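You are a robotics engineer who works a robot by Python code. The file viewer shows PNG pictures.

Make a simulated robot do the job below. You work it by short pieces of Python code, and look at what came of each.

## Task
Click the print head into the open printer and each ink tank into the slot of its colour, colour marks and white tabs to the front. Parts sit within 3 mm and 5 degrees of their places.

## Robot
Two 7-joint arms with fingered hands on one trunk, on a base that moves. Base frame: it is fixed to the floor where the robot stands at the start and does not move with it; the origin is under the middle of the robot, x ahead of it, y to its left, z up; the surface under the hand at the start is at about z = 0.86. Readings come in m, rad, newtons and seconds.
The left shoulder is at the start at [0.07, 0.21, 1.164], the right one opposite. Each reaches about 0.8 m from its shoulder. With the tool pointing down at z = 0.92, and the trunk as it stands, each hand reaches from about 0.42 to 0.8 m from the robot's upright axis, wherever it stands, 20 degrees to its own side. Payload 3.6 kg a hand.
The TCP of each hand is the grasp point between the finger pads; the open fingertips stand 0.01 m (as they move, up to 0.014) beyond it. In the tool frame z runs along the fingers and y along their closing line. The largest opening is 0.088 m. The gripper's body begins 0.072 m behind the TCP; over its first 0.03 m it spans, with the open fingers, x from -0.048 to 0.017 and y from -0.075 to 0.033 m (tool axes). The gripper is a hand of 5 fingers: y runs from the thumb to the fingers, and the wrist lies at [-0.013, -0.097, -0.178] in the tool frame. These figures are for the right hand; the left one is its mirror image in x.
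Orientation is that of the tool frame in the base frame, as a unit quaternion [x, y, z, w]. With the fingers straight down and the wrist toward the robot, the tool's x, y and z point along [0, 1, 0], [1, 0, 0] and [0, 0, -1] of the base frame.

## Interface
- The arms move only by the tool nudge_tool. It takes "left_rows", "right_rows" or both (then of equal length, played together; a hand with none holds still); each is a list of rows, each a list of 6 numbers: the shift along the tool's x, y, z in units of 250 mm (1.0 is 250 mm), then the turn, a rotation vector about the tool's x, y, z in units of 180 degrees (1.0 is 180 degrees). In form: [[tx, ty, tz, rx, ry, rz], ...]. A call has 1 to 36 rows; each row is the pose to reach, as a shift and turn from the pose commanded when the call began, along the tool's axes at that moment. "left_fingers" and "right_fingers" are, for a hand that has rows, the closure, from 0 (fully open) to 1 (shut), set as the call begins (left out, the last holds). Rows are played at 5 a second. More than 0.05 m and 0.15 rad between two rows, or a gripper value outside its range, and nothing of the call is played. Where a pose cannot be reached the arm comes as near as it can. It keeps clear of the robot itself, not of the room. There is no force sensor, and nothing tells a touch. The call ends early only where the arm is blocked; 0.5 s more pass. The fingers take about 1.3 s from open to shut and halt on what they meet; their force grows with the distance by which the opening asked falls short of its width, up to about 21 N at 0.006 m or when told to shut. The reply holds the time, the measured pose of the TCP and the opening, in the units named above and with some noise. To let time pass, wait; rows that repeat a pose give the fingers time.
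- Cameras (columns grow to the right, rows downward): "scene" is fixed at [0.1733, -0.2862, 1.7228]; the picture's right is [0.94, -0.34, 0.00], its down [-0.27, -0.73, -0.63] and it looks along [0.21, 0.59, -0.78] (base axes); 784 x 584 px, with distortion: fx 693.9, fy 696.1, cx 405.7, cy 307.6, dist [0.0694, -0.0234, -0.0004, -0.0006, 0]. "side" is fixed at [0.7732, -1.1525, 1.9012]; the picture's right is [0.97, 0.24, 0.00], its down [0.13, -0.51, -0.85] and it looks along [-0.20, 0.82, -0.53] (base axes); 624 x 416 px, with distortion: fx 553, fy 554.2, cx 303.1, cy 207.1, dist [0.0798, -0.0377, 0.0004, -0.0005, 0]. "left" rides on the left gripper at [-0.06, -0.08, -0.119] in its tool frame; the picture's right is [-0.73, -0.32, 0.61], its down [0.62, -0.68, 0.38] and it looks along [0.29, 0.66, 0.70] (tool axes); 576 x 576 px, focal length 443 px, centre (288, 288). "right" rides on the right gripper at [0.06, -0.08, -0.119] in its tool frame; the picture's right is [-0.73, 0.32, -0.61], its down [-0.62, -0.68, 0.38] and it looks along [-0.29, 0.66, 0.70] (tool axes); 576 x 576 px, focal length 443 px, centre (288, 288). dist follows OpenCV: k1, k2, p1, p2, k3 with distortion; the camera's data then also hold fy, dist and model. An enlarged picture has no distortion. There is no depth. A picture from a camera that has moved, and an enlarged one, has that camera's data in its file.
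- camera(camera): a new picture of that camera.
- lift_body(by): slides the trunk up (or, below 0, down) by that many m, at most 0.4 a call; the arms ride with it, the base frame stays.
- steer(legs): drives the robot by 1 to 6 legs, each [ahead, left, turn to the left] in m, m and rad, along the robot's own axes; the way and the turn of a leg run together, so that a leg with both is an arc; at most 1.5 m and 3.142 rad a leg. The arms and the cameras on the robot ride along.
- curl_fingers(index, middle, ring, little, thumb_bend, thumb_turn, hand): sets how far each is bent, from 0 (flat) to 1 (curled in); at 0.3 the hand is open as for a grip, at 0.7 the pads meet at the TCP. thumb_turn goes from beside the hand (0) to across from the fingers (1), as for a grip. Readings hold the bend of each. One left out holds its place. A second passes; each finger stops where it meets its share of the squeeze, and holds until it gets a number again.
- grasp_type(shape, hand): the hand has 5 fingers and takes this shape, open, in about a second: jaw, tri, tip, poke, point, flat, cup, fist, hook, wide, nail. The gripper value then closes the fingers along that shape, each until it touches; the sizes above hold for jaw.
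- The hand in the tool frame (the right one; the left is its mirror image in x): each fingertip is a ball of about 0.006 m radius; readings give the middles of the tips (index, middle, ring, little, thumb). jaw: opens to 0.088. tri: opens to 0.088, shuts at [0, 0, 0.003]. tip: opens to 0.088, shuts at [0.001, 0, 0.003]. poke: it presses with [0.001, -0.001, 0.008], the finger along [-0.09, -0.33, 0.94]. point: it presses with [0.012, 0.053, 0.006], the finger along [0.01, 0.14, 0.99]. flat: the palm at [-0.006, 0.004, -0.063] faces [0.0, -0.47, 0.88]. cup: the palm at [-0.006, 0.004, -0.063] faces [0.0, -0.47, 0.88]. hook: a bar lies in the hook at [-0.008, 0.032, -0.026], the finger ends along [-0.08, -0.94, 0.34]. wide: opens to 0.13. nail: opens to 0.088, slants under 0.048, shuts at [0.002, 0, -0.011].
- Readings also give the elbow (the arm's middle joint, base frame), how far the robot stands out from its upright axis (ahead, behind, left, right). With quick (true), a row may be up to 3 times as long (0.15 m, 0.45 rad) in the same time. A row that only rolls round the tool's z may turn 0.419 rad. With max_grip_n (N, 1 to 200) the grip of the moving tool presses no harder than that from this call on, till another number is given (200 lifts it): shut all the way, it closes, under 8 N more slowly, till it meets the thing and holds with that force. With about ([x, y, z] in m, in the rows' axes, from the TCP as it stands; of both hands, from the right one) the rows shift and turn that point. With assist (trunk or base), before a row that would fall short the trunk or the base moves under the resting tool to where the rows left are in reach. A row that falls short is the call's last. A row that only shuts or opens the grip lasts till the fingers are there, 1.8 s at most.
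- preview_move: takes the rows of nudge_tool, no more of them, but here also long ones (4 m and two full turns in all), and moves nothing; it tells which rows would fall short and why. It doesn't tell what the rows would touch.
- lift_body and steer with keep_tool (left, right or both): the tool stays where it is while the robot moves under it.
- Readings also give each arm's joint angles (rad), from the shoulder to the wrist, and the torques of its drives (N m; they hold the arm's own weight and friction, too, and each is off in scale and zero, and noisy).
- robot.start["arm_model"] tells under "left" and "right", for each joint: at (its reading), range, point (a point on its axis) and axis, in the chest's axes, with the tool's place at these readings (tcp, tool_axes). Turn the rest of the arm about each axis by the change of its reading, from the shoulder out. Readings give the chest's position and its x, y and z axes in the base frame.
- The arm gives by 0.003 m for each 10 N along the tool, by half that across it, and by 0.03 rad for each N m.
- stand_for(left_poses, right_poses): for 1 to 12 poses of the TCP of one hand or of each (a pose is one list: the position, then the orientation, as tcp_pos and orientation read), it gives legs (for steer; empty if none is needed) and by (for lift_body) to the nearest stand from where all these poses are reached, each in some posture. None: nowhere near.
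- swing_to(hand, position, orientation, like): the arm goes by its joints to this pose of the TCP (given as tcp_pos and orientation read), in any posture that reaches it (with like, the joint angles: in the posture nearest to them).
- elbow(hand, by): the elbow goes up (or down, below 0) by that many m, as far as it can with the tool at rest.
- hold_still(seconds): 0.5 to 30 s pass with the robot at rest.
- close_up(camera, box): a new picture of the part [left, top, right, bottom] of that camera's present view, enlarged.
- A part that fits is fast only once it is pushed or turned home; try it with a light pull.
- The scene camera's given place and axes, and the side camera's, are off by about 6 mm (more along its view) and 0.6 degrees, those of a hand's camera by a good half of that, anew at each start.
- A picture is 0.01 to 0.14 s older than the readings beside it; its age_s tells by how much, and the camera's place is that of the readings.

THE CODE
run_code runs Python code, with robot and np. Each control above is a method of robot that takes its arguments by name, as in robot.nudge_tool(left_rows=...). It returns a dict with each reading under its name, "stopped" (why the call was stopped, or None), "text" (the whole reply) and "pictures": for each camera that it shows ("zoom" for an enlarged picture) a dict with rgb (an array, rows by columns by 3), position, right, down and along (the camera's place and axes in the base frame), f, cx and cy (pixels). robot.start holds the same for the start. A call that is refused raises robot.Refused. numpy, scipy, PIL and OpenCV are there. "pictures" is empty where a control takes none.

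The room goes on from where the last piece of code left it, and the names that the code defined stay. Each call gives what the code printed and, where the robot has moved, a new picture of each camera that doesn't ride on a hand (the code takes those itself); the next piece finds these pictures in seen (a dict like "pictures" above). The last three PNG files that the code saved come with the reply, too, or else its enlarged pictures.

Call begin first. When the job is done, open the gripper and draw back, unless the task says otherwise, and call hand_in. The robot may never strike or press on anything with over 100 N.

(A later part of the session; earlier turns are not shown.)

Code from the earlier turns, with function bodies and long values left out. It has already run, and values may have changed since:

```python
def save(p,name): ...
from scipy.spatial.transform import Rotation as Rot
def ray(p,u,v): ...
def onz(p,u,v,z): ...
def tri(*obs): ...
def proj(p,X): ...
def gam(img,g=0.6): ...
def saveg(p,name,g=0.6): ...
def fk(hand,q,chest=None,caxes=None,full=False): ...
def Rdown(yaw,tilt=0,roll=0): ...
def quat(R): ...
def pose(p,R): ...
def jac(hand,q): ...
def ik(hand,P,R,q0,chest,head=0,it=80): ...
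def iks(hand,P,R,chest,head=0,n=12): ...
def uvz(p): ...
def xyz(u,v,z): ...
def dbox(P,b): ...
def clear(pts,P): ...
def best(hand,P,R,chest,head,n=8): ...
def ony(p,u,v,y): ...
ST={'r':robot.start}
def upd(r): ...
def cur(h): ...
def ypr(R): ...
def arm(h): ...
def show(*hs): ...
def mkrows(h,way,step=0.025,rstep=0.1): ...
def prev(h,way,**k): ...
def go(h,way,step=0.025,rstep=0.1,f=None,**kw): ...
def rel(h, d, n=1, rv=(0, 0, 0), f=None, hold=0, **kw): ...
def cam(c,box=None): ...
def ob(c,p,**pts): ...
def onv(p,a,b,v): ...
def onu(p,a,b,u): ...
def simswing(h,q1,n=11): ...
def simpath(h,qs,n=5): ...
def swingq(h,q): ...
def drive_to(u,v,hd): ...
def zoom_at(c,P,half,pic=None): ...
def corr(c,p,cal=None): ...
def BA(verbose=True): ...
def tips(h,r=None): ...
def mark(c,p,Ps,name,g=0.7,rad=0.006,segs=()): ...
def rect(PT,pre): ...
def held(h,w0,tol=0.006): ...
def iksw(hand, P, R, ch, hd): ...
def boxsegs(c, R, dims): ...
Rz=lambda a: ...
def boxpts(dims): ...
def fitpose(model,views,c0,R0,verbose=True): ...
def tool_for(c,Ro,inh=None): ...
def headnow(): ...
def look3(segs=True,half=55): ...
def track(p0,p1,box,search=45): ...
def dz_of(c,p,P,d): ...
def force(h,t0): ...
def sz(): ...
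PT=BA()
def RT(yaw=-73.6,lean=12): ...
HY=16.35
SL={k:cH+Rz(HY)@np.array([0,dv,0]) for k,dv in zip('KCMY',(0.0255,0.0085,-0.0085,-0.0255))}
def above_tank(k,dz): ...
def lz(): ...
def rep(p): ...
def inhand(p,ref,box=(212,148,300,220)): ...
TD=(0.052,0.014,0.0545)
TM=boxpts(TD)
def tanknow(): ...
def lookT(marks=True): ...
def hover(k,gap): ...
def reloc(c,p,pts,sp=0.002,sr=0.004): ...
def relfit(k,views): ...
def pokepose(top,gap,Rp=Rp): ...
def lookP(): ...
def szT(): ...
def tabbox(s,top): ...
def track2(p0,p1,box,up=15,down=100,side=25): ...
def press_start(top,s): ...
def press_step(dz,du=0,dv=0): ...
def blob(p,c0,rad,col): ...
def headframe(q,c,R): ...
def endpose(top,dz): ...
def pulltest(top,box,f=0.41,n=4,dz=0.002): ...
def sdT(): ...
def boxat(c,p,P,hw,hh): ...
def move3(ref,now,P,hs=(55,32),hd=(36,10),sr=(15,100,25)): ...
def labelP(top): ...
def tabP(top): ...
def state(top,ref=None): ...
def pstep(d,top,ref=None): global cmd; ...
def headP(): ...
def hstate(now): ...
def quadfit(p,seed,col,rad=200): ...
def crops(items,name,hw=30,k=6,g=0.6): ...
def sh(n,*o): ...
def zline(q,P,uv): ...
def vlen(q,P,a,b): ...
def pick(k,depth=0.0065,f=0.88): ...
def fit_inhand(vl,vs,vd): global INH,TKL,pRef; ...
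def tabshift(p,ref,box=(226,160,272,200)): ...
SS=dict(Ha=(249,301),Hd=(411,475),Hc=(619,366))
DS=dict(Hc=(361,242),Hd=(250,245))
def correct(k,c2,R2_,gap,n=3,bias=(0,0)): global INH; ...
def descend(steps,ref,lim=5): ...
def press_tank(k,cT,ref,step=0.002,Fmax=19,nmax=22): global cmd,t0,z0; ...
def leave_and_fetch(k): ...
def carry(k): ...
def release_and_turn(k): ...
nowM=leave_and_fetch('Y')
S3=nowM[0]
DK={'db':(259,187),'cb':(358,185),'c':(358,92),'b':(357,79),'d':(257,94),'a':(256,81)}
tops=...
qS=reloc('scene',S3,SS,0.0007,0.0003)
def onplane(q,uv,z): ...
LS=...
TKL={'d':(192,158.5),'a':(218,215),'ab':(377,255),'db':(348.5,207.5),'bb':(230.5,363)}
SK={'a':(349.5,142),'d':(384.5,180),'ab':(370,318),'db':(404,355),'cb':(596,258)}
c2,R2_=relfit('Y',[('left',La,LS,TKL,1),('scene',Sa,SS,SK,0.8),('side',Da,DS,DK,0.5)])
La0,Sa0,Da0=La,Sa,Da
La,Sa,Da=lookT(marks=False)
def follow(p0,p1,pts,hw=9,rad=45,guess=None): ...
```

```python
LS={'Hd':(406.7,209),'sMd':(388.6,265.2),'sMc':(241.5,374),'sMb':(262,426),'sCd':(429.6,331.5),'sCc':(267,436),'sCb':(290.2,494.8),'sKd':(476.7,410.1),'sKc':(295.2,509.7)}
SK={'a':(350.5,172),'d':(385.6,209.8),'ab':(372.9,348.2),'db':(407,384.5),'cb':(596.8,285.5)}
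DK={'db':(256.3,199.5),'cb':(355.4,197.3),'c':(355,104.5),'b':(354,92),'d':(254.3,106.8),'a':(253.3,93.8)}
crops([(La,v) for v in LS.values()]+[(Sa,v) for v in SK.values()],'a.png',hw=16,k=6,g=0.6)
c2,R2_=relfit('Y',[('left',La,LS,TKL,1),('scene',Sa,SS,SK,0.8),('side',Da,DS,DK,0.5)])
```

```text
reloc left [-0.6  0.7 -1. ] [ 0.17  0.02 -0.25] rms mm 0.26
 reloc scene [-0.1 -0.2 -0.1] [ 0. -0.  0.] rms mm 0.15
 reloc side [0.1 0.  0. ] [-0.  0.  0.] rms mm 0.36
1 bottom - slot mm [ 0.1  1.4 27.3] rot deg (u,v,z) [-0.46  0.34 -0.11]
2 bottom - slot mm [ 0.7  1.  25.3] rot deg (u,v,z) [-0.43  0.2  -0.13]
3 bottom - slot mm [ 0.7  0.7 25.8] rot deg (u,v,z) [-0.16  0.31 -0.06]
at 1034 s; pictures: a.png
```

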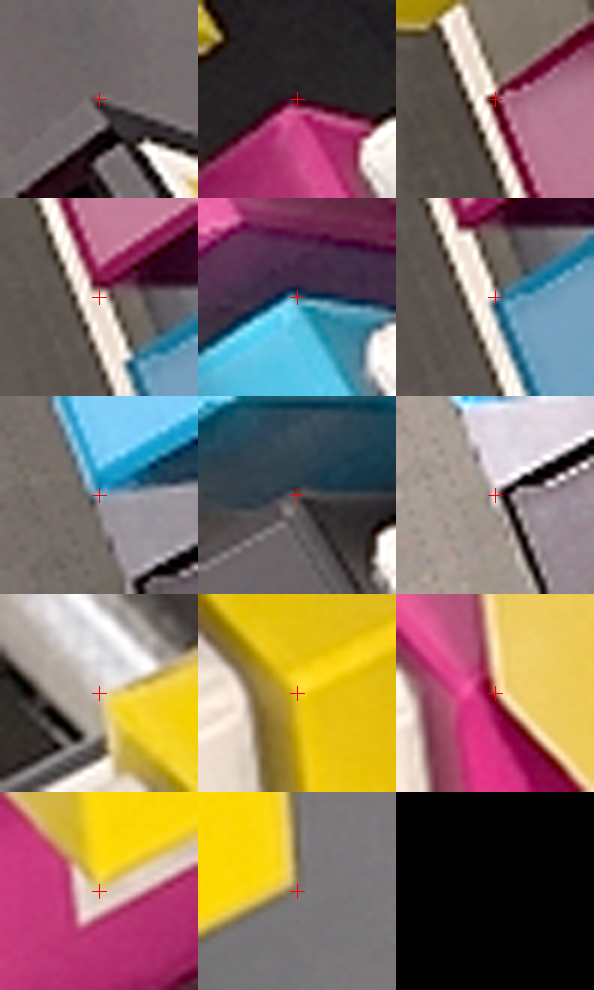

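```python
correct('Y',c2,R2_,0.005,n=8,bias=(0.0005,0.0003))
La0,Sa0,Da0=La,Sa,Da
La,Sa,Da=lookT(marks=False); tabshift(La,La0)
c,R_=tanknow()
print({k:proj(corr('left',La),PT[k]).round(0) for k in LS})
print({k:proj(corr('scene',Sa),c+R_@TM[k]).round(0) for k in SK});print({k:proj(corr('side',Da),c+R_@TM[k]).round(0) for k in DK})
```

```text
corr [-0.0005 -0.0005 -0.0208] [ 0.15 -0.31  0.06]
pred top [0.4218 0.2591 1.0611] bottom [0.4222 0.2589 1.0066] [16.19 -0.38 -0.22]
  shift px [-0.   0.1] 0.91 [-0. -0.] 0.99 w 0.0099
{'Hd': array([365., 193.]), 'sMd': array([339., 258.]), 'sMc': array([189., 375.]), 'sMb': array([208., 431.]), 'sCd': array([379., 330.]), 'sCc': array([213., 443.]), 'sCb': array([235., 507.]), 'sKd': array([426., 416.]), 'sKc': array([241., 522.])}
{'a': array([358., 249.]), 'd': array([392., 285.]), 'ab': array([381., 416.]), 'db': array([414., 452.]), 'cb': array([601., 352.])}
{'db': array([257., 236.]), 'cb': array([355., 234.]), 'c': array([353., 142.]), 'b': array([353., 130.]), 'd': array([253., 145.]), 'a': array([253., 132.])}
at 1042 s; pictures: scene, side, a.png, b.png, c.png
```

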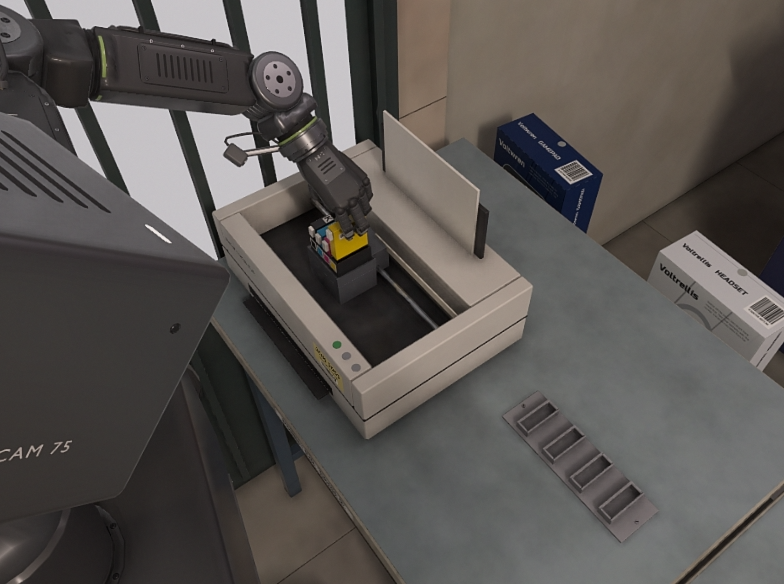

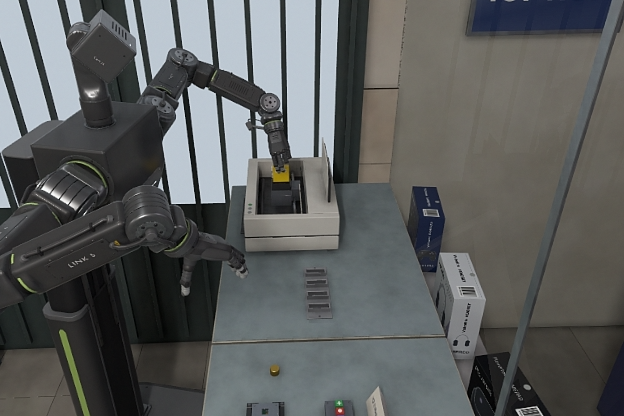

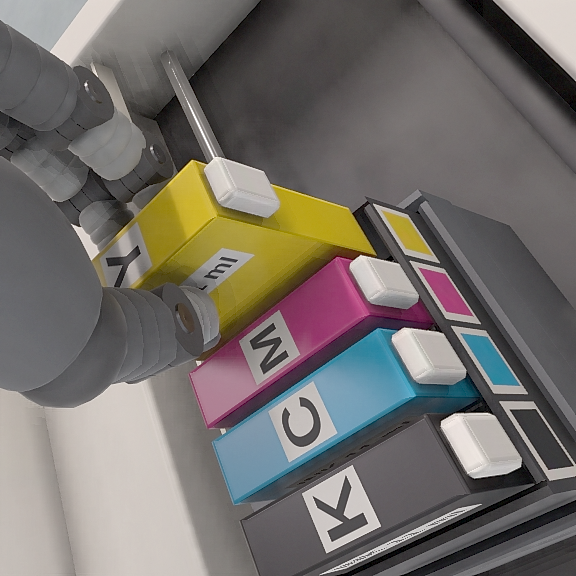

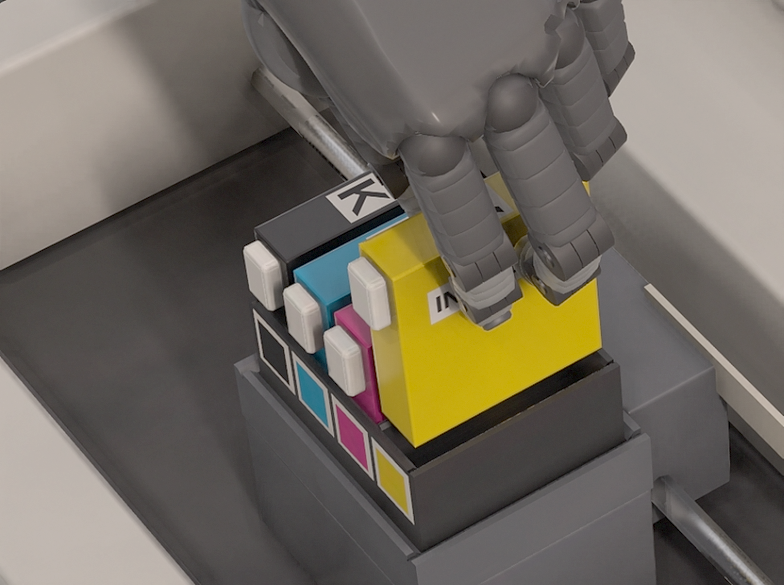

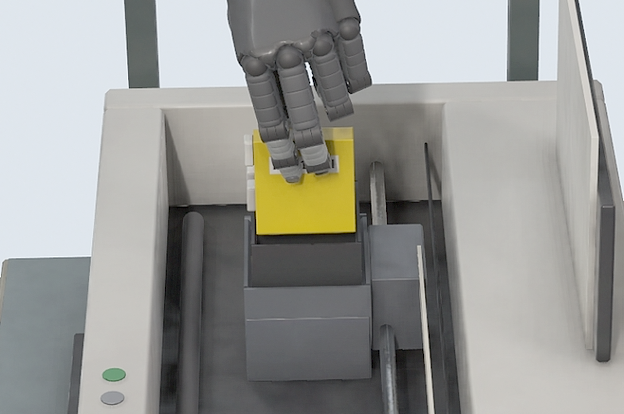

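```python
LS={'Hd':(365,197),'sMd':(337,256),'sMc':(189,374),'sMb':(207,429),'sCd':(378,327),'sCc':(212,441),'sCb':(233,505),'sKd':(424,414),'sKc':(240,520)}
SK={'a':(359,243),'d':(392,280),'ab':(382,412),'db':(415,448),'cb':(602,348)}
DK={'db':(257,234),'cb':(355.5,232),'c':(354,139.5),'b':(353,127),'d':(253.3,142),'a':(253,129)}
crops([(La,v) for v in LS.values()]+[(Sa,v) for v in SK.values()],'a.png',hw=16,k=6,g=0.6)
c2,R2_=relfit('Y',[('left',La,LS,TKL,1),('scene',Sa,SS,SK,0.8),('side',Da,DS,DK,0.5)])
```

```text
reloc left [-0.2  0.6 -1.3] [ 0.18 -0.01 -0.26] rms mm 0.27
 reloc scene [-0.1 -0.2 -0.1] [ 0. -0.  0.] rms mm 0.15
 reloc side [0.1 0.  0. ] [-0.  0.  0.] rms mm 0.36
1 bottom - slot mm [-0.6  0.9  7.2] rot deg (u,v,z) [-0.49 -0.2  -0.11]
2 bottom - slot mm [0.4 0.  5.1] rot deg (u,v,z) [-0.47 -0.33 -0.38]
3 bottom - slot mm [0.4 0.  5.4] rot deg (u,v,z) [-0.15 -0.19 -0.08]
at 1042 s; pictures: a.png
```

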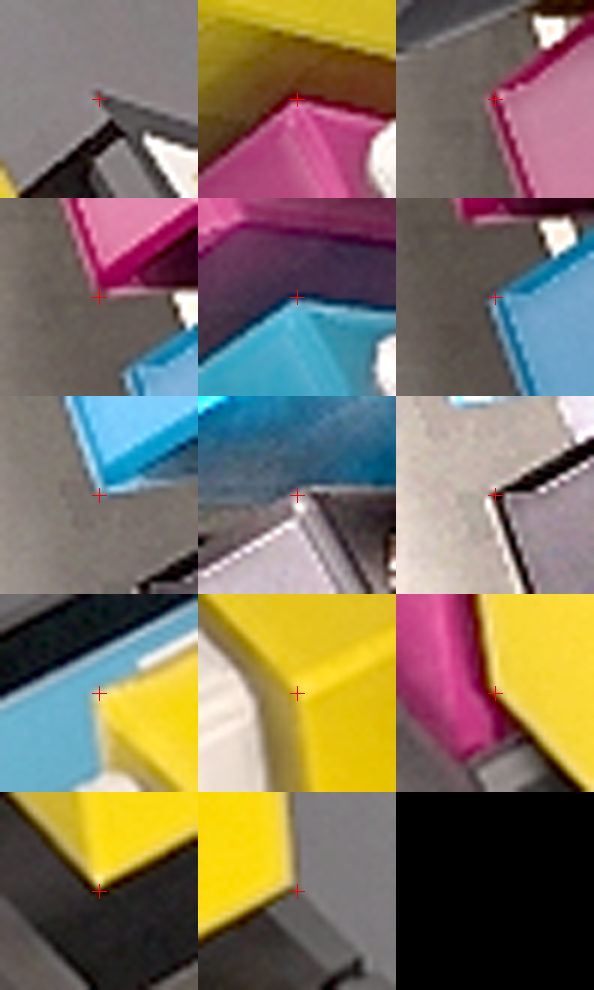

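```python
P,R=cur('left'); INH=(R.T@(c2-P),R.T@R2_)
ok=descend([(0.0003,0.0003,0.003),(0.0002,0,0.003),(0.0001,0,0.003),(0,0,0.003),(0,0,0.0025)],La); print(ok)
print('thumb',uvz(tips('left')[4]))
Lb,Sb,Db=lookT(marks=False)
```

```text
bottom [0.4236 0.2615 1.0055] tcp z 1.0506 shift [ 0. -0.] 1.0 w 0.0099
 bottom [0.4241 0.2596 1.0026] tcp z 1.0477 shift [ 0. -0.] 1.0 w 0.0099
 bottom [0.4229 0.2598 1.0006] tcp z 1.0456 shift [-0.1 -4.8] 0.95 w 0.0099
 bottom [0.4238 0.2597 0.9976] tcp z 1.0426 shift [  3.7 -10.2] 0.87 w 0.0099
False
thumb [0.4217 0.2729 1.0387]
pred top [0.4236 0.2598 1.0521] bottom [0.4238 0.2597 0.9976] [16.28 -0.21 -0.04]
at 1053 s; pictures: scene, side, a.png, b.png, c.png
```

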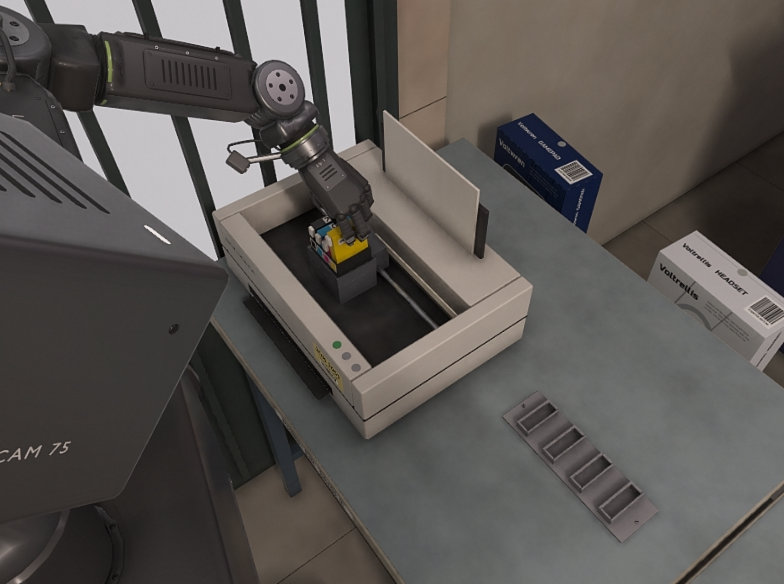

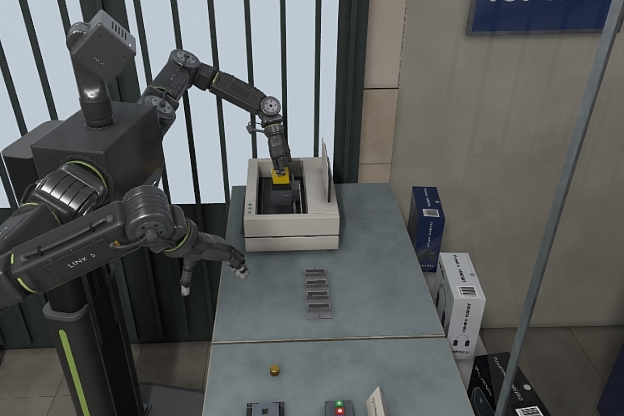

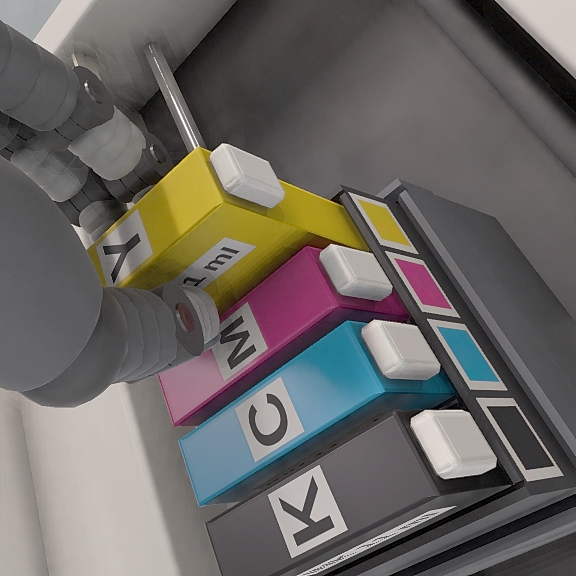

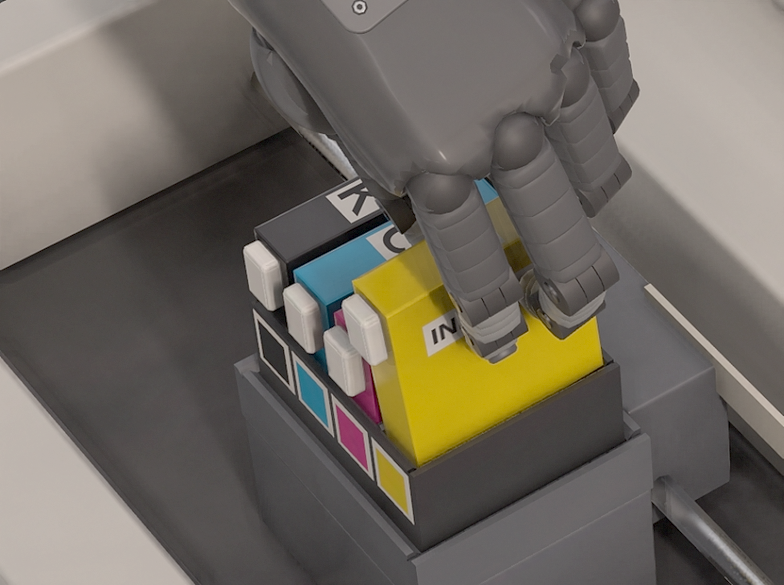

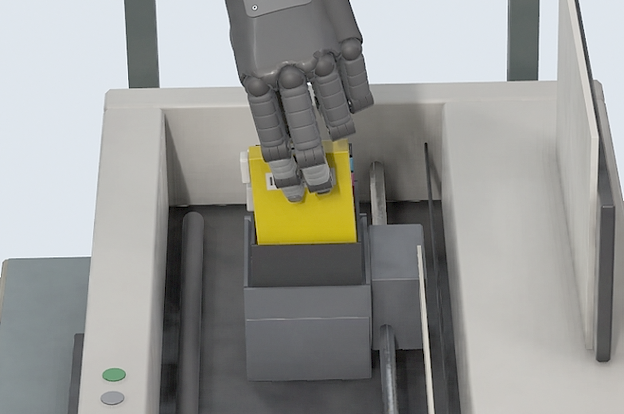

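```python
rel('left',[-0.0005,0,0.004],n=3,hold=1); tabshift(lz(),Lb)
rel('left',[0,0,0.006],n=3,hold=2); tabshift(lz(),Lb)
La,Sa,Da=lookT(marks=False); print(hstate((szT(),)))
```

```text
shift px [1.9 3.2] 0.98 [0.8 2.1] 0.97 w 0.0098
  shift px [1.9 3.2] 0.97 [0.8 2.2] 0.95 w 0.0098
pred top [0.4235 0.2597 1.0602] bottom [0.4237 0.2597 1.0057] [16.28 -0.21 -0.04]
[(array([ 0.23, -0.04]), 0.97), (array([ 0.06, -0.03]), 0.8)]
at 1063 s; pictures: scene, side, a.png, b.png, c.png
```

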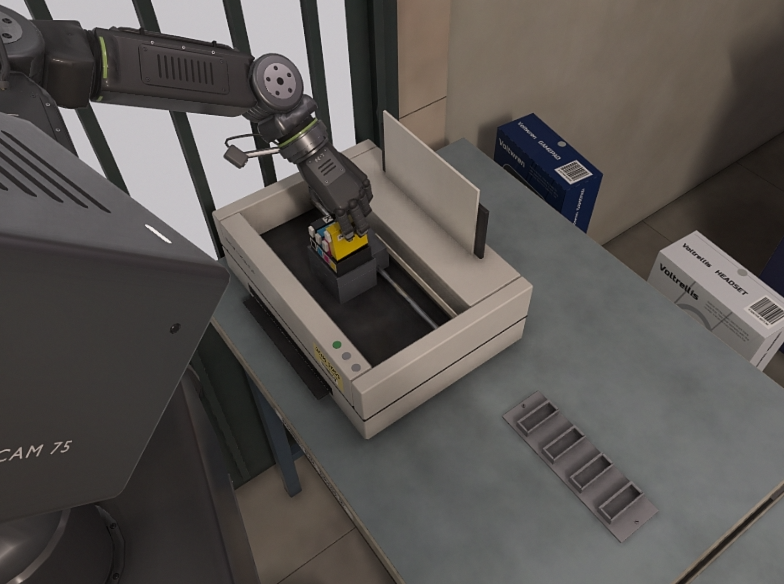

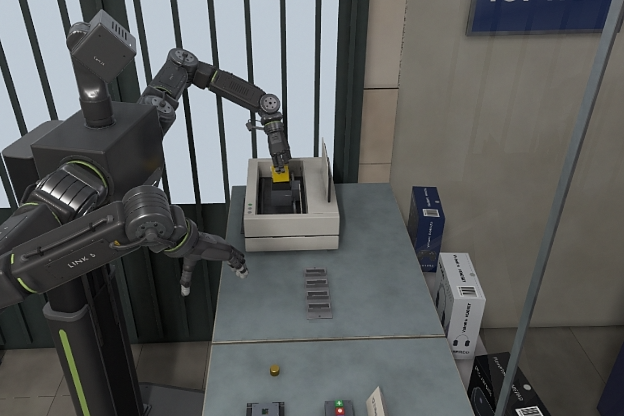

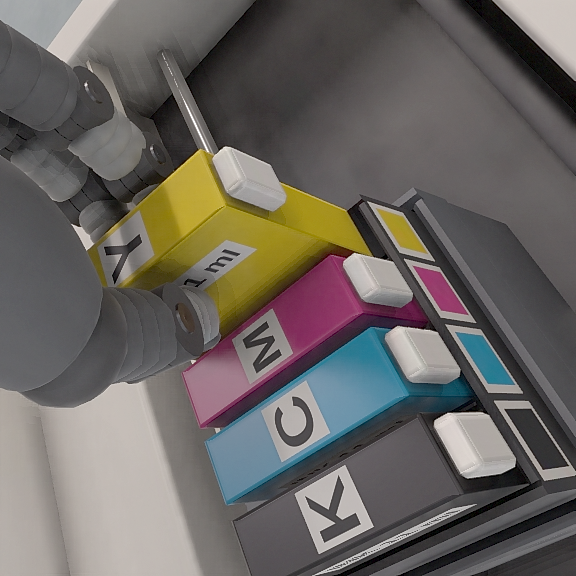

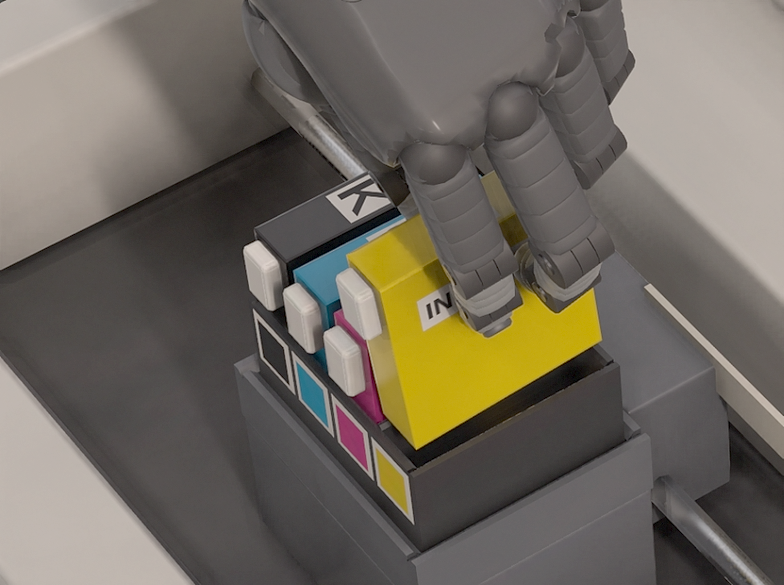

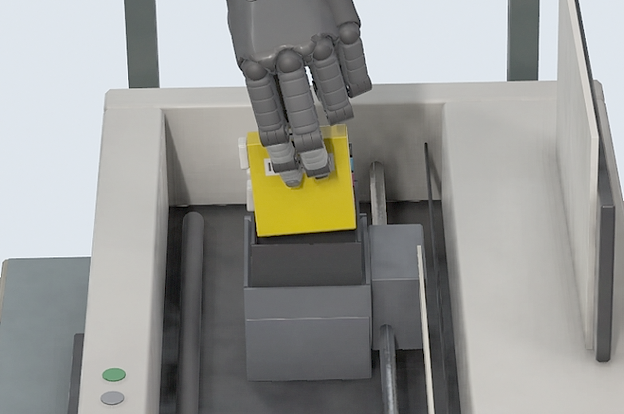

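```python
LS={'Hd':(360,195),'sMd':(331,254),'sMc':(182,372),'sMb':(200,428),'sCd':(372,326),'sCc':(204,441),'sCb':(225,505),'sKd':(417,413),'sKc':(232,521)}
TKL={'d':(199,149),'a':(227,205),'db':(348,209),'ab':(376,256),'c':(87,251)}
SK={'a':(346,255),'d':(380,291),'ab':(384,416),'db':(416,450),'cb':(602,340)}
DK={'db':(258,237),'cb':(356,229),'c':(348,137),'b':(347,124.5),'d':(248,145.5),'a':(247,133)}
crops([(La,v) for v in TKL.values()]+[(Sa,v) for v in SK.values()]+[(Da,DK[k]) for k in ['db','cb','c','b','d']],'a.png',hw=16,k=6,g=0.6)
c2,R2_=relfit('Y',[('left',La,LS,TKL,1),('scene',Sa,SS,SK,0.8),('side',Da,DS,DK,0.5)])
```

```text
reloc left [-0.8  2.  -1.3] [ 0.15 -0.03 -0.38] rms mm 0.3
 reloc scene [-0.1 -0.2 -0.1] [ 0. -0.  0.] rms mm 0.15
 reloc side [0.1 0.  0. ] [-0.  0.  0.] rms mm 0.36
1 bottom - slot mm [  6.8 -11.1 -13.4] rot deg (u,v,z) [ 5.15  1.31 -7.74]
2 bottom - slot mm [1.1 0.9 4.6] rot deg (u,v,z) [-0.5  -4.23 -0.15]
3 bottom - slot mm [ 0.1 -0.9  4.8] rot deg (u,v,z) [ 1.51 -4.2  -4.61]
at 1063 s; pictures: a.png
```

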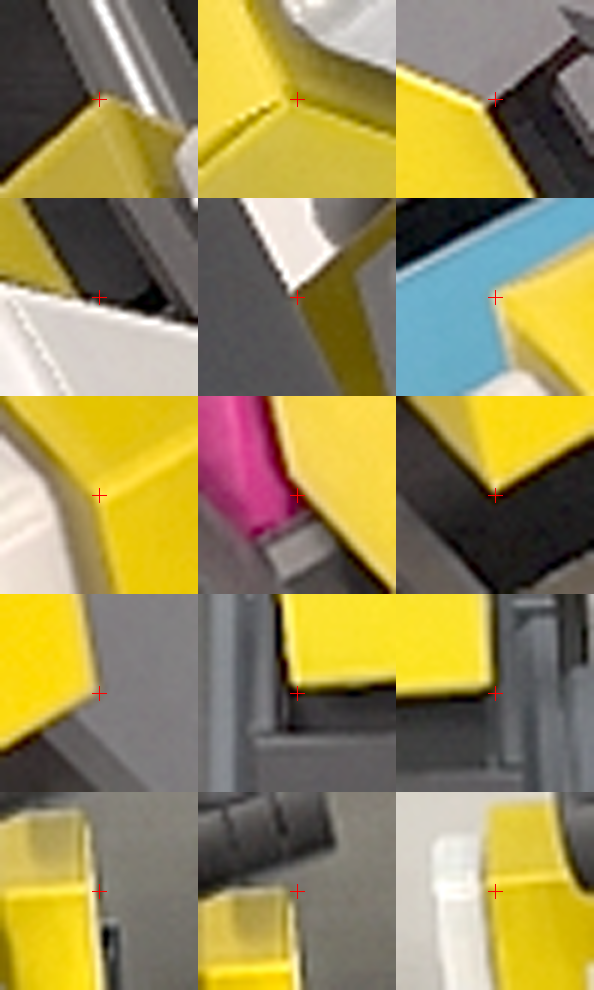

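```python
TKL={'d':(199,148.5),'a':(226,205),'db':(346.5,209.5),'ab':(374.5,258)}
SK={'a':(346,254.5),'d':(380,291),'ab':(383,413.5),'db':(416,449.5),'cb':(602,339.5)}
DK={'db':(257.5,236.5),'cb':(355.7,229),'c':(347,136.5),'b':(346,124),'d':(247,145.5),'a':(246.5,132)}
c2,R2_=relfit('Y',[('left',La,LS,TKL,1),('scene',Sa,SS,SK,0.8),('side',Da,DS,DK,0.5)])
c2,R2_=fitpose(TM,[('raw',reloc('scene',Sa,SS,0.0007,0.0003),SK,0.8),('raw',reloc('side',Da,DS,0.0007,0.0003),DK,0.5)],c2,R2_)
rel('left',[0,0,0.003],n=2)
c2=c2+[0,0,0.003]
correct('Y',c2,R2_,0.004,n=2,bias=(0.0,0.0002))
La0,Sa0,Da0=La,Sa,Da
La,Sa,Da=lookT(marks=False); tabshift(La,La0); show('left')
c,R_=tanknow()
print({k:proj(corr('left',La),PT[k]).round(0) for k in LS})
print({k:proj(corr('scene',Sa),c+R_@TM[k]).round(0) for k in SK});print({k:proj(corr('side',Da),c+R_@TM[k]).round(0) for k in DK})
```

```text
reloc left [-0.8  2.  -1.3] [ 0.15 -0.03 -0.38] rms mm 0.3
 reloc scene [-0.1 -0.2 -0.1] [ 0. -0.  0.] rms mm 0.15
 reloc side [0.1 0.  0. ] [-0.  0.  0.] rms mm 0.36
1 bottom - slot mm [-0.4  2.2  8.4] rot deg (u,v,z) [-0.3  -4.09  0.04]
2 bottom - slot mm [0.9 0.7 5.3] rot deg (u,v,z) [ 0.03 -4.39 -0.59]
3 bottom - slot mm [0.8 0.5 5.6] rot deg (u,v,z) [ 0.21 -4.01 -0.39]
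 reloc scene [-0.1 -0.2 -0.1] [ 0. -0.  0.] rms mm 0.15
 reloc side [0.1 0.  0. ] [-0.  0.  0.] rms mm 0.36
fit [0.4188 0.2597 1.0626] yaw,pitch,roll [15.76 -4.39  0.05] res mm [-0.1  0.1 -0.   0.1  0.   0.  -0.   0.1 -0.1  0.2  0.1 -0.2  0.1 -0.3 -0.1  0.   0.1  0.   0.  -0.2  0.3  0.1]
corr [ 0.0024 -0.0005 -0.0043] [0.02 4.39 0.59]
pred top [0.42   0.2597 1.0623] bottom [0.4199 0.2597 1.0078] [16.37  0.13 -0.  ]
  shift px [ 0.3 -0. ] 0.97 [0.1 0.1] 0.99 w 0.0098
left uvz [0.4222 0.2582 1.0509] ypr [-69.6   -0.78   8.84] w 0.0098 elb [0.132 0.37  1.34 ] q [ 0.89  1.79 -1.31  1.7   2.42 -0.99 -1.78] {'paper': 0.086, 'printer': 0.099, 'wall': 0.076, 'table': 0.229}
t 1067.8 base [-0.003, -0.1291, 0.048] chest [0.0014, -0.125, 1.313]
{'Hd': array([363., 196.]), 'sMd': array([341., 258.]), 'sMc': array([177., 373.]), 'sMb': array([195., 432.]), 'sCd': array([381., 332.]), 'sCc': array([200., 444.]), 'sCb': array([221., 510.]), 'sKd': array([429., 419.]), 'sKc': array([227., 526.])}
{'a': array([349., 247.]), 'd': array([383., 283.]), 'ab': array([371., 415.]), 'db': array([404., 451.]), 'cb': array([590., 351.])}
{'db': array([252., 234.]), 'cb': array([351., 232.]), 'c': array([350., 140.]), 'b': array([349., 128.]), 'd': array([250., 142.]), 'a': array([250., 130.])}
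at 1070 s; pictures: scene, side, a.png, b.png, c.png
```

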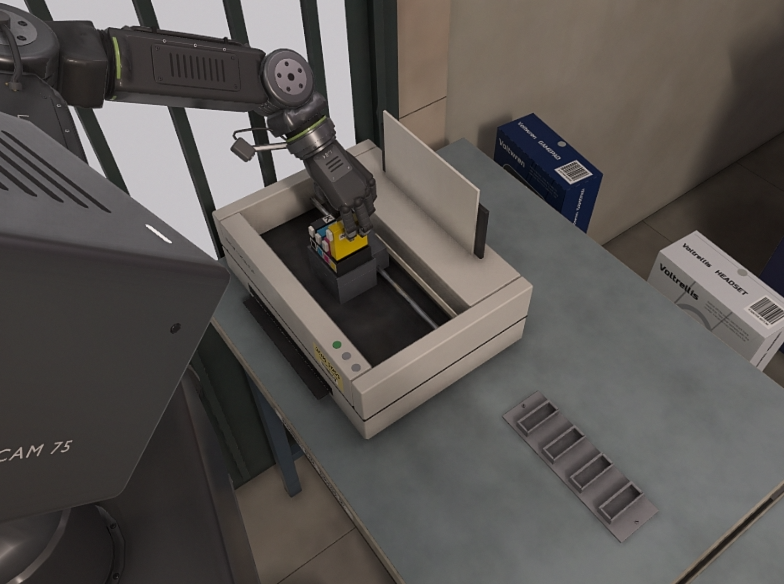

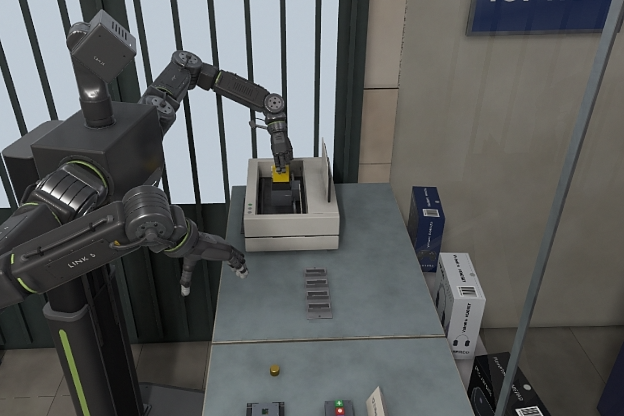

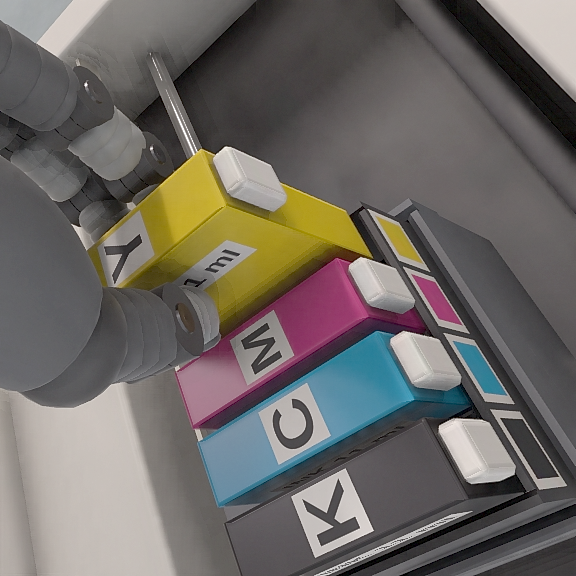

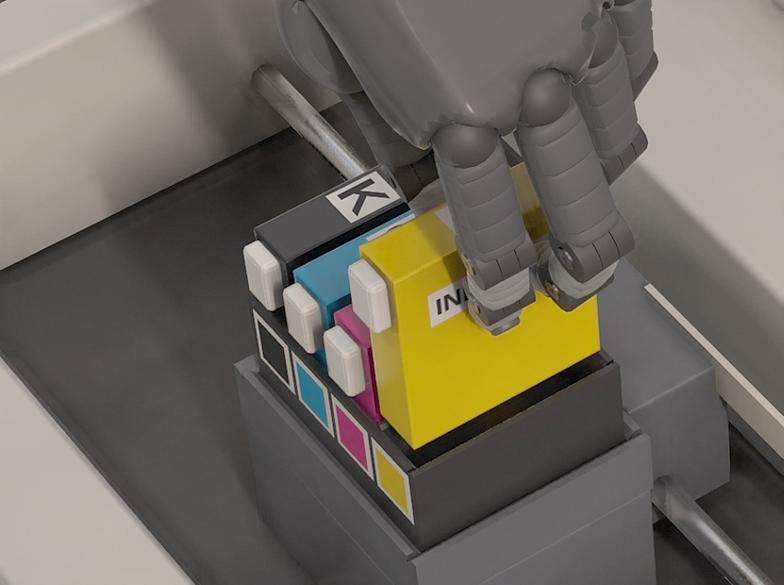

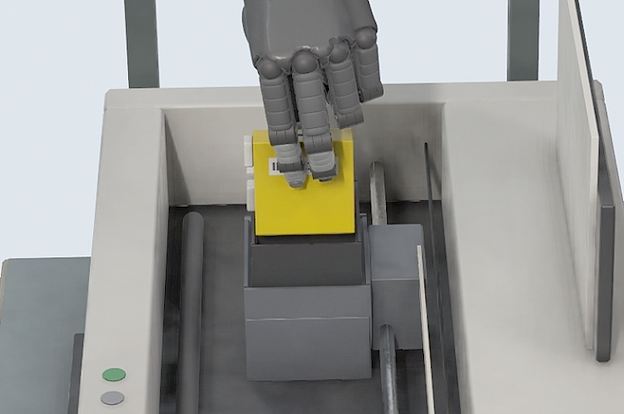

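```python
SK={'a':(359,245),'d':(392,282),'ab':(380,414),'db':(413,450),'cb':(600,351)}
DK={'db':(255.5,235.5),'cb':(354.5,233),'c':(353.5,141),'b':(352.5,128),'d':(252.5,143.5),'a':(252,131)}
def fitSD(Sa,Da,SK,DK):
    c,R=tanknow()
    c2,R2=fitpose(TM,[('raw',reloc('scene',Sa,SS,0.0007,0.0003),SK,0.8),('raw',reloc('side',Da,DS,0.0007,0.0003),DK,0.5)],c,R); b=c2+R2@[0,0,-TD[2]]
    print('bottom - slot mm',((Rz(HY).T@(b-SL['Y']))*1000).round(1),'rot deg (u,v,z)',np.degrees(Rot.from_matrix(Rz(HY).T@R2).as_rotvec()).round(2)); return c2,R2
c2,R2_=fitSD(Sa,Da,SK,DK)
crops([(Sa,v) for v in SK.values()]+[(Da,DK[k]) for k in ['db','cb','c','d']],'a.png',hw=24,k=5,g=0.6)
```

```text
reloc scene [-0.1 -0.2 -0.1] [ 0. -0.  0.] rms mm 0.15
 reloc side [0.1 0.  0. ] [-0.  0.  0.] rms mm 0.36
fit [0.4219 0.2593 1.0619] yaw,pitch,roll [16.08 -0.05 -0.16] res mm [-0.2  0.2  0.   0.1  0.   0.   0.   0.  -0.   0.   0.1 -0.3 -0.  -0.1 -0.1  0.   0.   0.2  0.1 -0.2  0.3 -0.2]
bottom - slot mm [-0.1  0.2  4.5] rot deg (u,v,z) [-0.16 -0.05 -0.27]
at 1070 s; pictures: a.png
```

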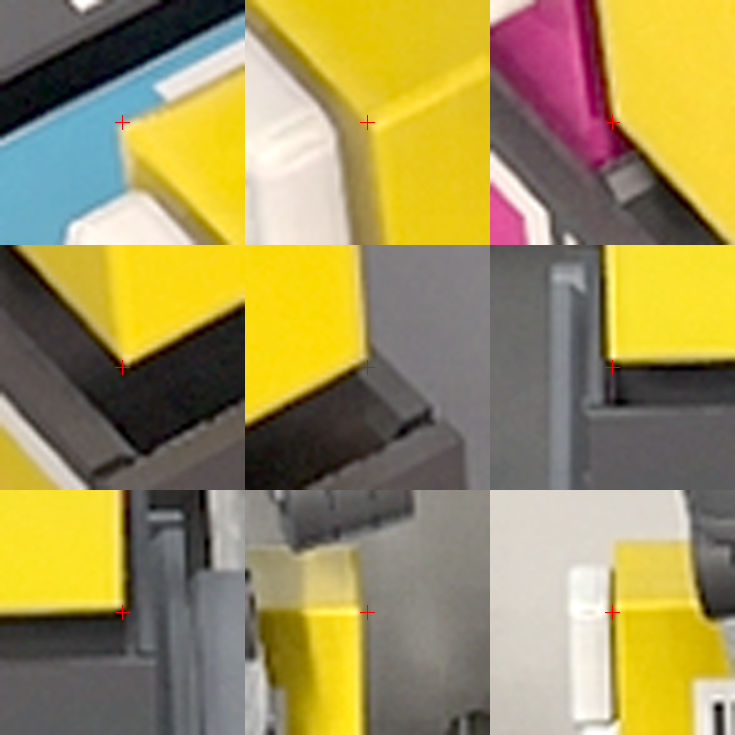

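```python
P,R=cur('left'); INH=(R.T@(c2-P),R.T@R2_)
ok=descend([(0.0001,0.0002,0.003),(0,0,0.003),(0,0,0.003)],La,lim=3); print(ok)
print('thumb',uvz(tips('left')[4]))
Lb,Sb,Db=lookT(marks=False)
```

```text
bottom [0.4223 0.2597 1.0042] tcp z 1.0477 shift [0. 0.] 1.0 w 0.0098
 bottom [0.424  0.2588 1.0007] tcp z 1.0442 shift [-2.1  0.9] 0.96 w 0.0098
 bottom [0.4228 0.2591 0.9984] tcp z 1.0419 shift [-19.8   3.1] 0.88 w 0.0098
False
thumb [0.4241 0.2718 1.039 ]
pred top [0.4227 0.2592 1.0529] bottom [0.4228 0.2591 0.9984] [16.08 -0.05 -0.16]
at 1079 s; pictures: scene, side, a.png, b.png, c.png
```

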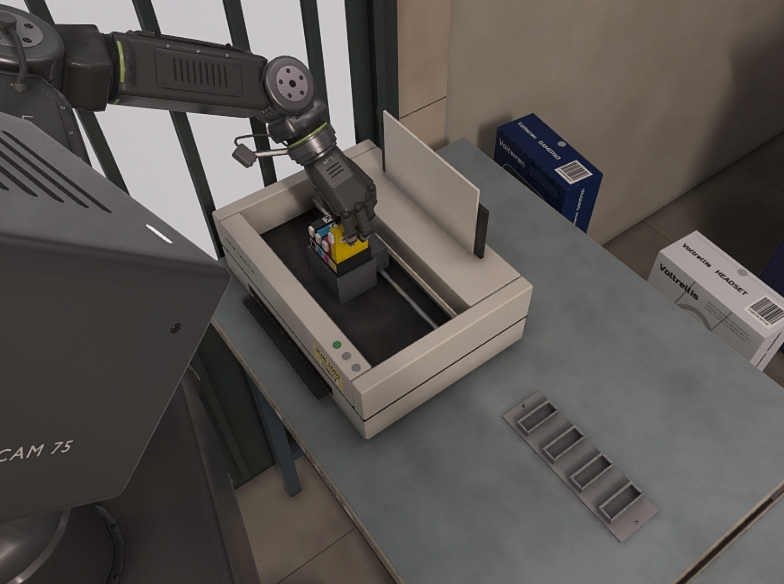

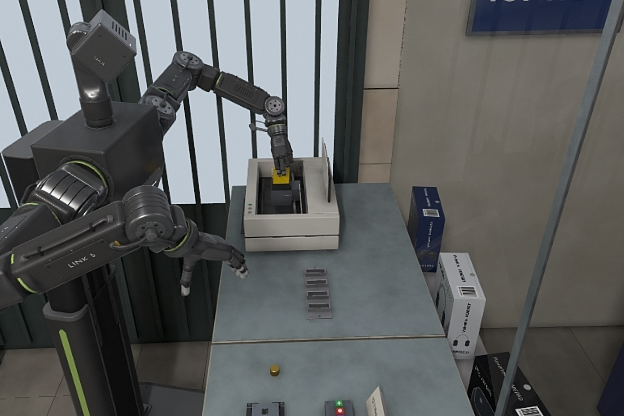

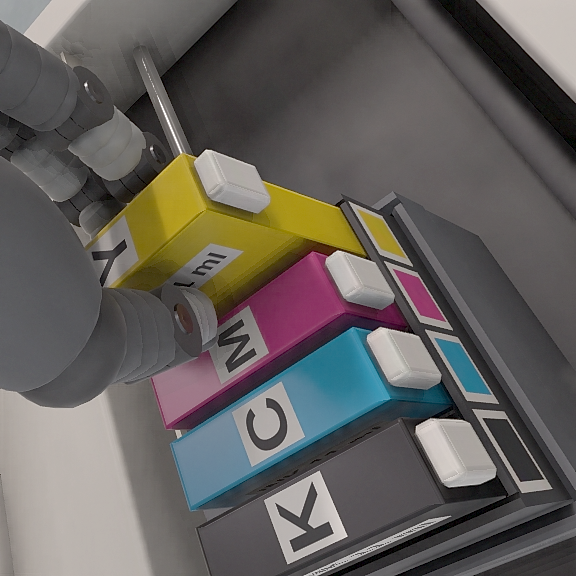

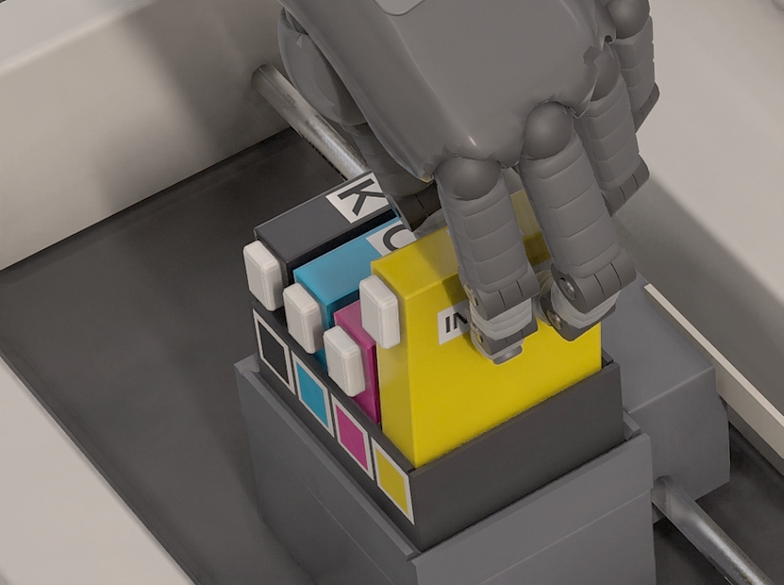

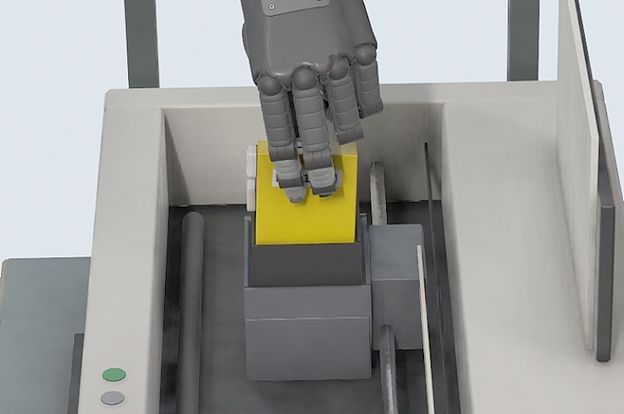

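```python
z1=zoom_at('scene',SL['Y']+Rz(HY)@np.array([0,0,0.01]),40); z2=zoom_at('side',SL['Y']+[0,0,0.015],35)
crops([(Sb,(400,445)),(Sb,(600,365)),(Lb,(355,222)),(Db,(258,235)),(Db,(354,235)),(Sb,(385,420))],'a.png',hw=36,k=5,g=0.6)
SK={'a':(371,263),'d':(405,300)}
DK={'c':(358,155),'b':(357,142),'d':(257,153.5),'a':(257,141)}
print(np.array(ST['r']['left_fingertips'])[[0,1,4]].ravel())
```

```text
[-0.007   0.01    0.0034  0.0081  0.0105  0.0034  0.0014 -0.0137  0.003 ]
at 1082 s; pictures: a.png
```

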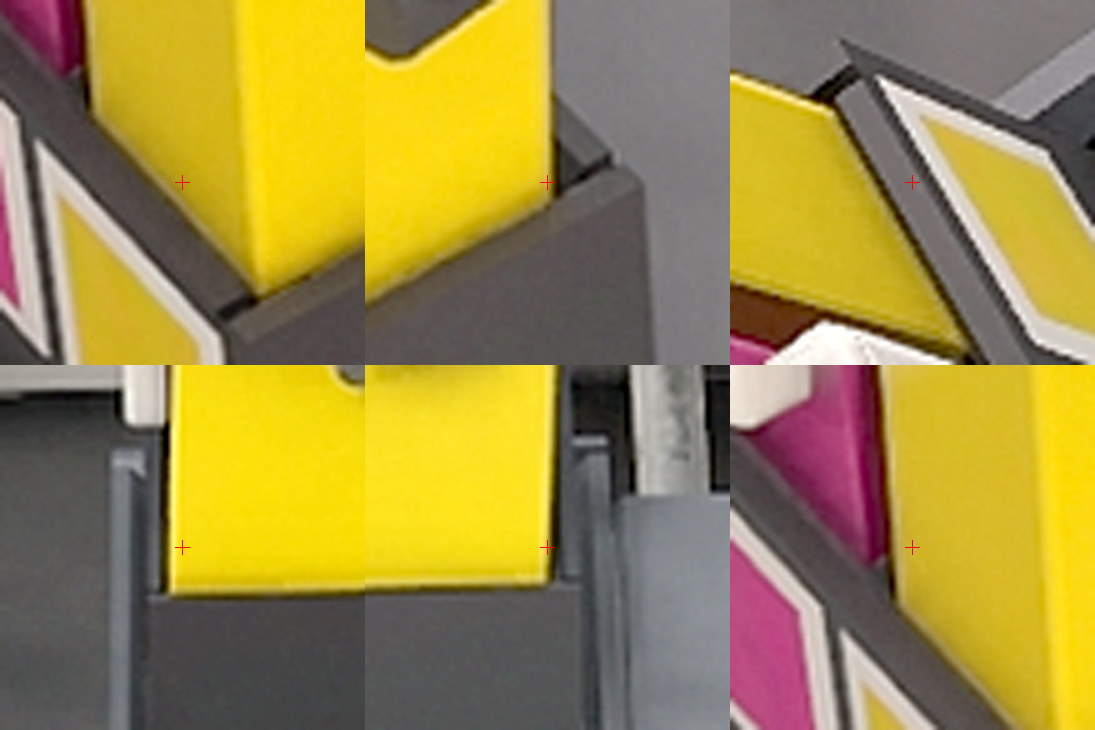

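```python
SK={'a':(371,263),'d':(405,300)}
DK={'c':(358,155),'b':(357,142),'d':(257,153.5),'a':(257,141)}
crops([(Sb,v) for v in SK.values()]+[(Db,v) for v in DK.values()]+[(Sb,(383,431)),(Sb,(415.5,468)),(Lb,(181,154))],'a.png',hw=16,k=7,g=0.6)
c2,R2_=fitSD(Sb,Db,dict(SK,ab=(383,431),db=(415.5,468)),DK)
for k in ['ab','db','cb','bb']: print(k,((Rz(HY).T@(c2+R2_@TM[k]-SL['Y']))*1000).round(1))
for k in 'abcd': print('H'+k,((Rz(HY).T@(PT['H'+k]-SL['Y']))*1000).round(1))
qS=reloc('scene',Sb,SS,0.0007,0.0003)
for n,uv in dict(front_inner=(413.2,466),front_inner2=(383,432),side_inner_f=(420,466),side_inner_r=(611,362),rear_inner=(602,352),outer_f=(411,475),outer_r=(619,366)).items(): print(n,((Rz(HY).T@(onplane(qS,uv,1.0029)-SL['Y']))*1000).round(1))
saveg(z1,'b.png',0.6)
```

```text
reloc scene [-0.1 -0.2 -0.1] [ 0. -0.  0.] rms mm 0.15
 reloc side [0.1 0.  0. ] [-0.  0.  0.] rms mm 0.36
fit [0.424  0.2583 1.0552] yaw,pitch,roll [16.28  2.15  0.75] res mm [-0.1  0.   0.1 -0.  -0.   0.   0.1 -0.1 -0.2  0.  -0.1  0.1  0.1  0.   0.1 -0.1]
bottom - slot mm [-0.1 -0.  -2.2] rot deg (u,v,z) [ 0.75  2.15 -0.09]
ab [-26.1   7.   -1.1]
db [-26.1  -7.   -1.3]
cb [25.8 -7.  -3.2]
bb [25.9  7.  -3.1]
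Ha [-28.9  61.   -0.2]
Hb [28.9 60.6  0. ]
Hc [29.2 -9.7 -0.3]
Hd [-29.3  -9.9   0.5]
 reloc scene [-0.1 -0.2 -0.1] [ 0. -0.  0.] rms mm 0.15
front_inner [-26.9  -7.2  -0. ]
front_inner2 [-26.7   5.9  -0. ]
side_inner_f [-25.6  -8.1  -0. ]
side_inner_r [28.3 -7.7 -0. ]
rear_inner [28.4 -3.8 -0. ]
outer_f [-28.8  -9.2  -0. ]
outer_r [29.  -9.9 -0. ]
at 1082 s; pictures: a.png, b.png
```

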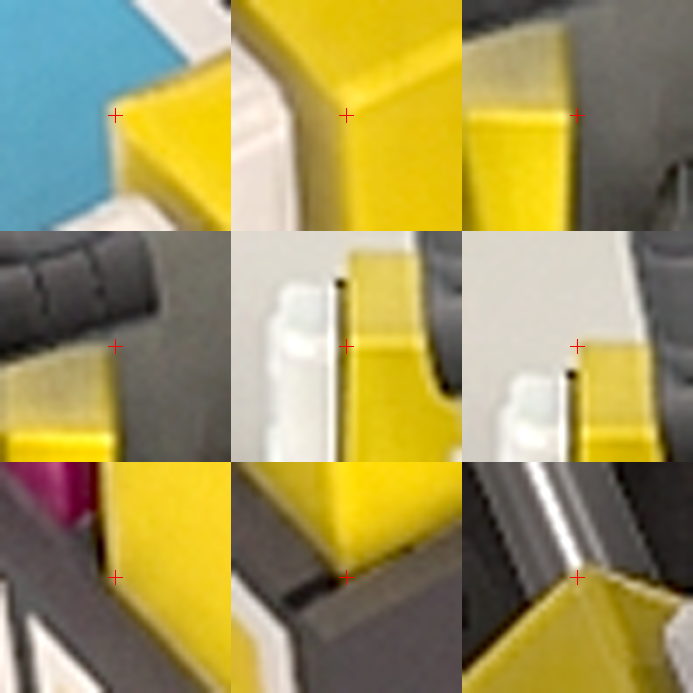

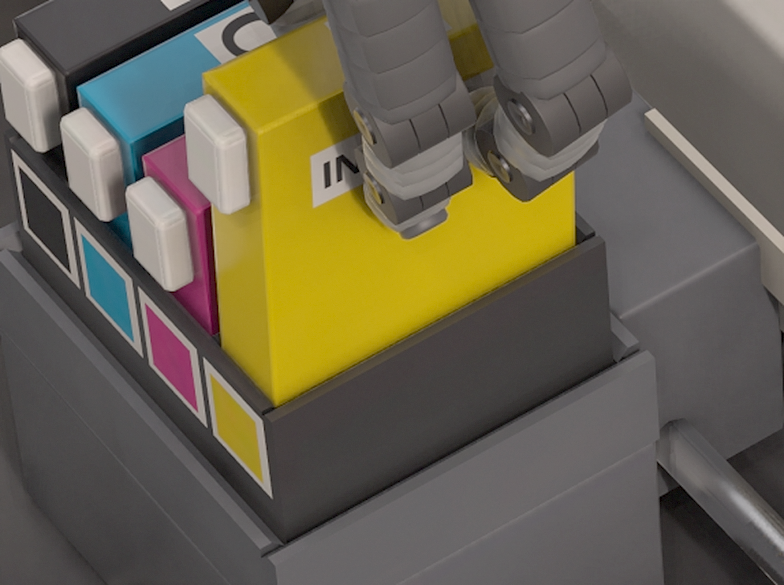

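```python
rel('left',[0,0,0.002],n=2,hold=1); tabshift(lz(),Lb)
rel('left',[0.0008,0.0002,0],n=1,hold=2); tabshift(lz(),Lb)
Lc,Sc,Dc=lookT(marks=False)
print(follow(Sb,Sc,SK,9,25),follow(Db,Dc,DK,6,15))
crops([(Sc,(400,445)),(Sc,(600,365)),(Lc,(355,222)),(Dc,(258,235)),(Dc,(354,235)),(Sc,(385,420))],'a.png',hw=36,k=5,g=0.6)
```

```text
shift px [ 4.1 -0.1] 0.98 [ 3.1 -0.9] 0.99 w 0.0098
  shift px [ 2.8 -0.8] 0.98 [ 2.9 -1. ] 0.99 w 0.0098
pred top [0.425  0.2584 1.0547] bottom [0.4251 0.2583 1.0002] [16.08 -0.05 -0.16]
{'a': (np.float64(372.5), np.float64(259.9), 0.95), 'd': (np.float64(406.8), np.float64(296.8), 0.98)} {'c': (np.float64(358.9), np.float64(153.0), 1.0), 'b': (np.float64(357.6), np.float64(139.8), 0.98), 'd': (np.float64(257.9), np.float64(151.9), 0.98), 'a': (np.float64(258.0), np.float64(140.5), 0.93)}
at 1089 s; pictures: scene, side, b.png, c.png, a.png
```

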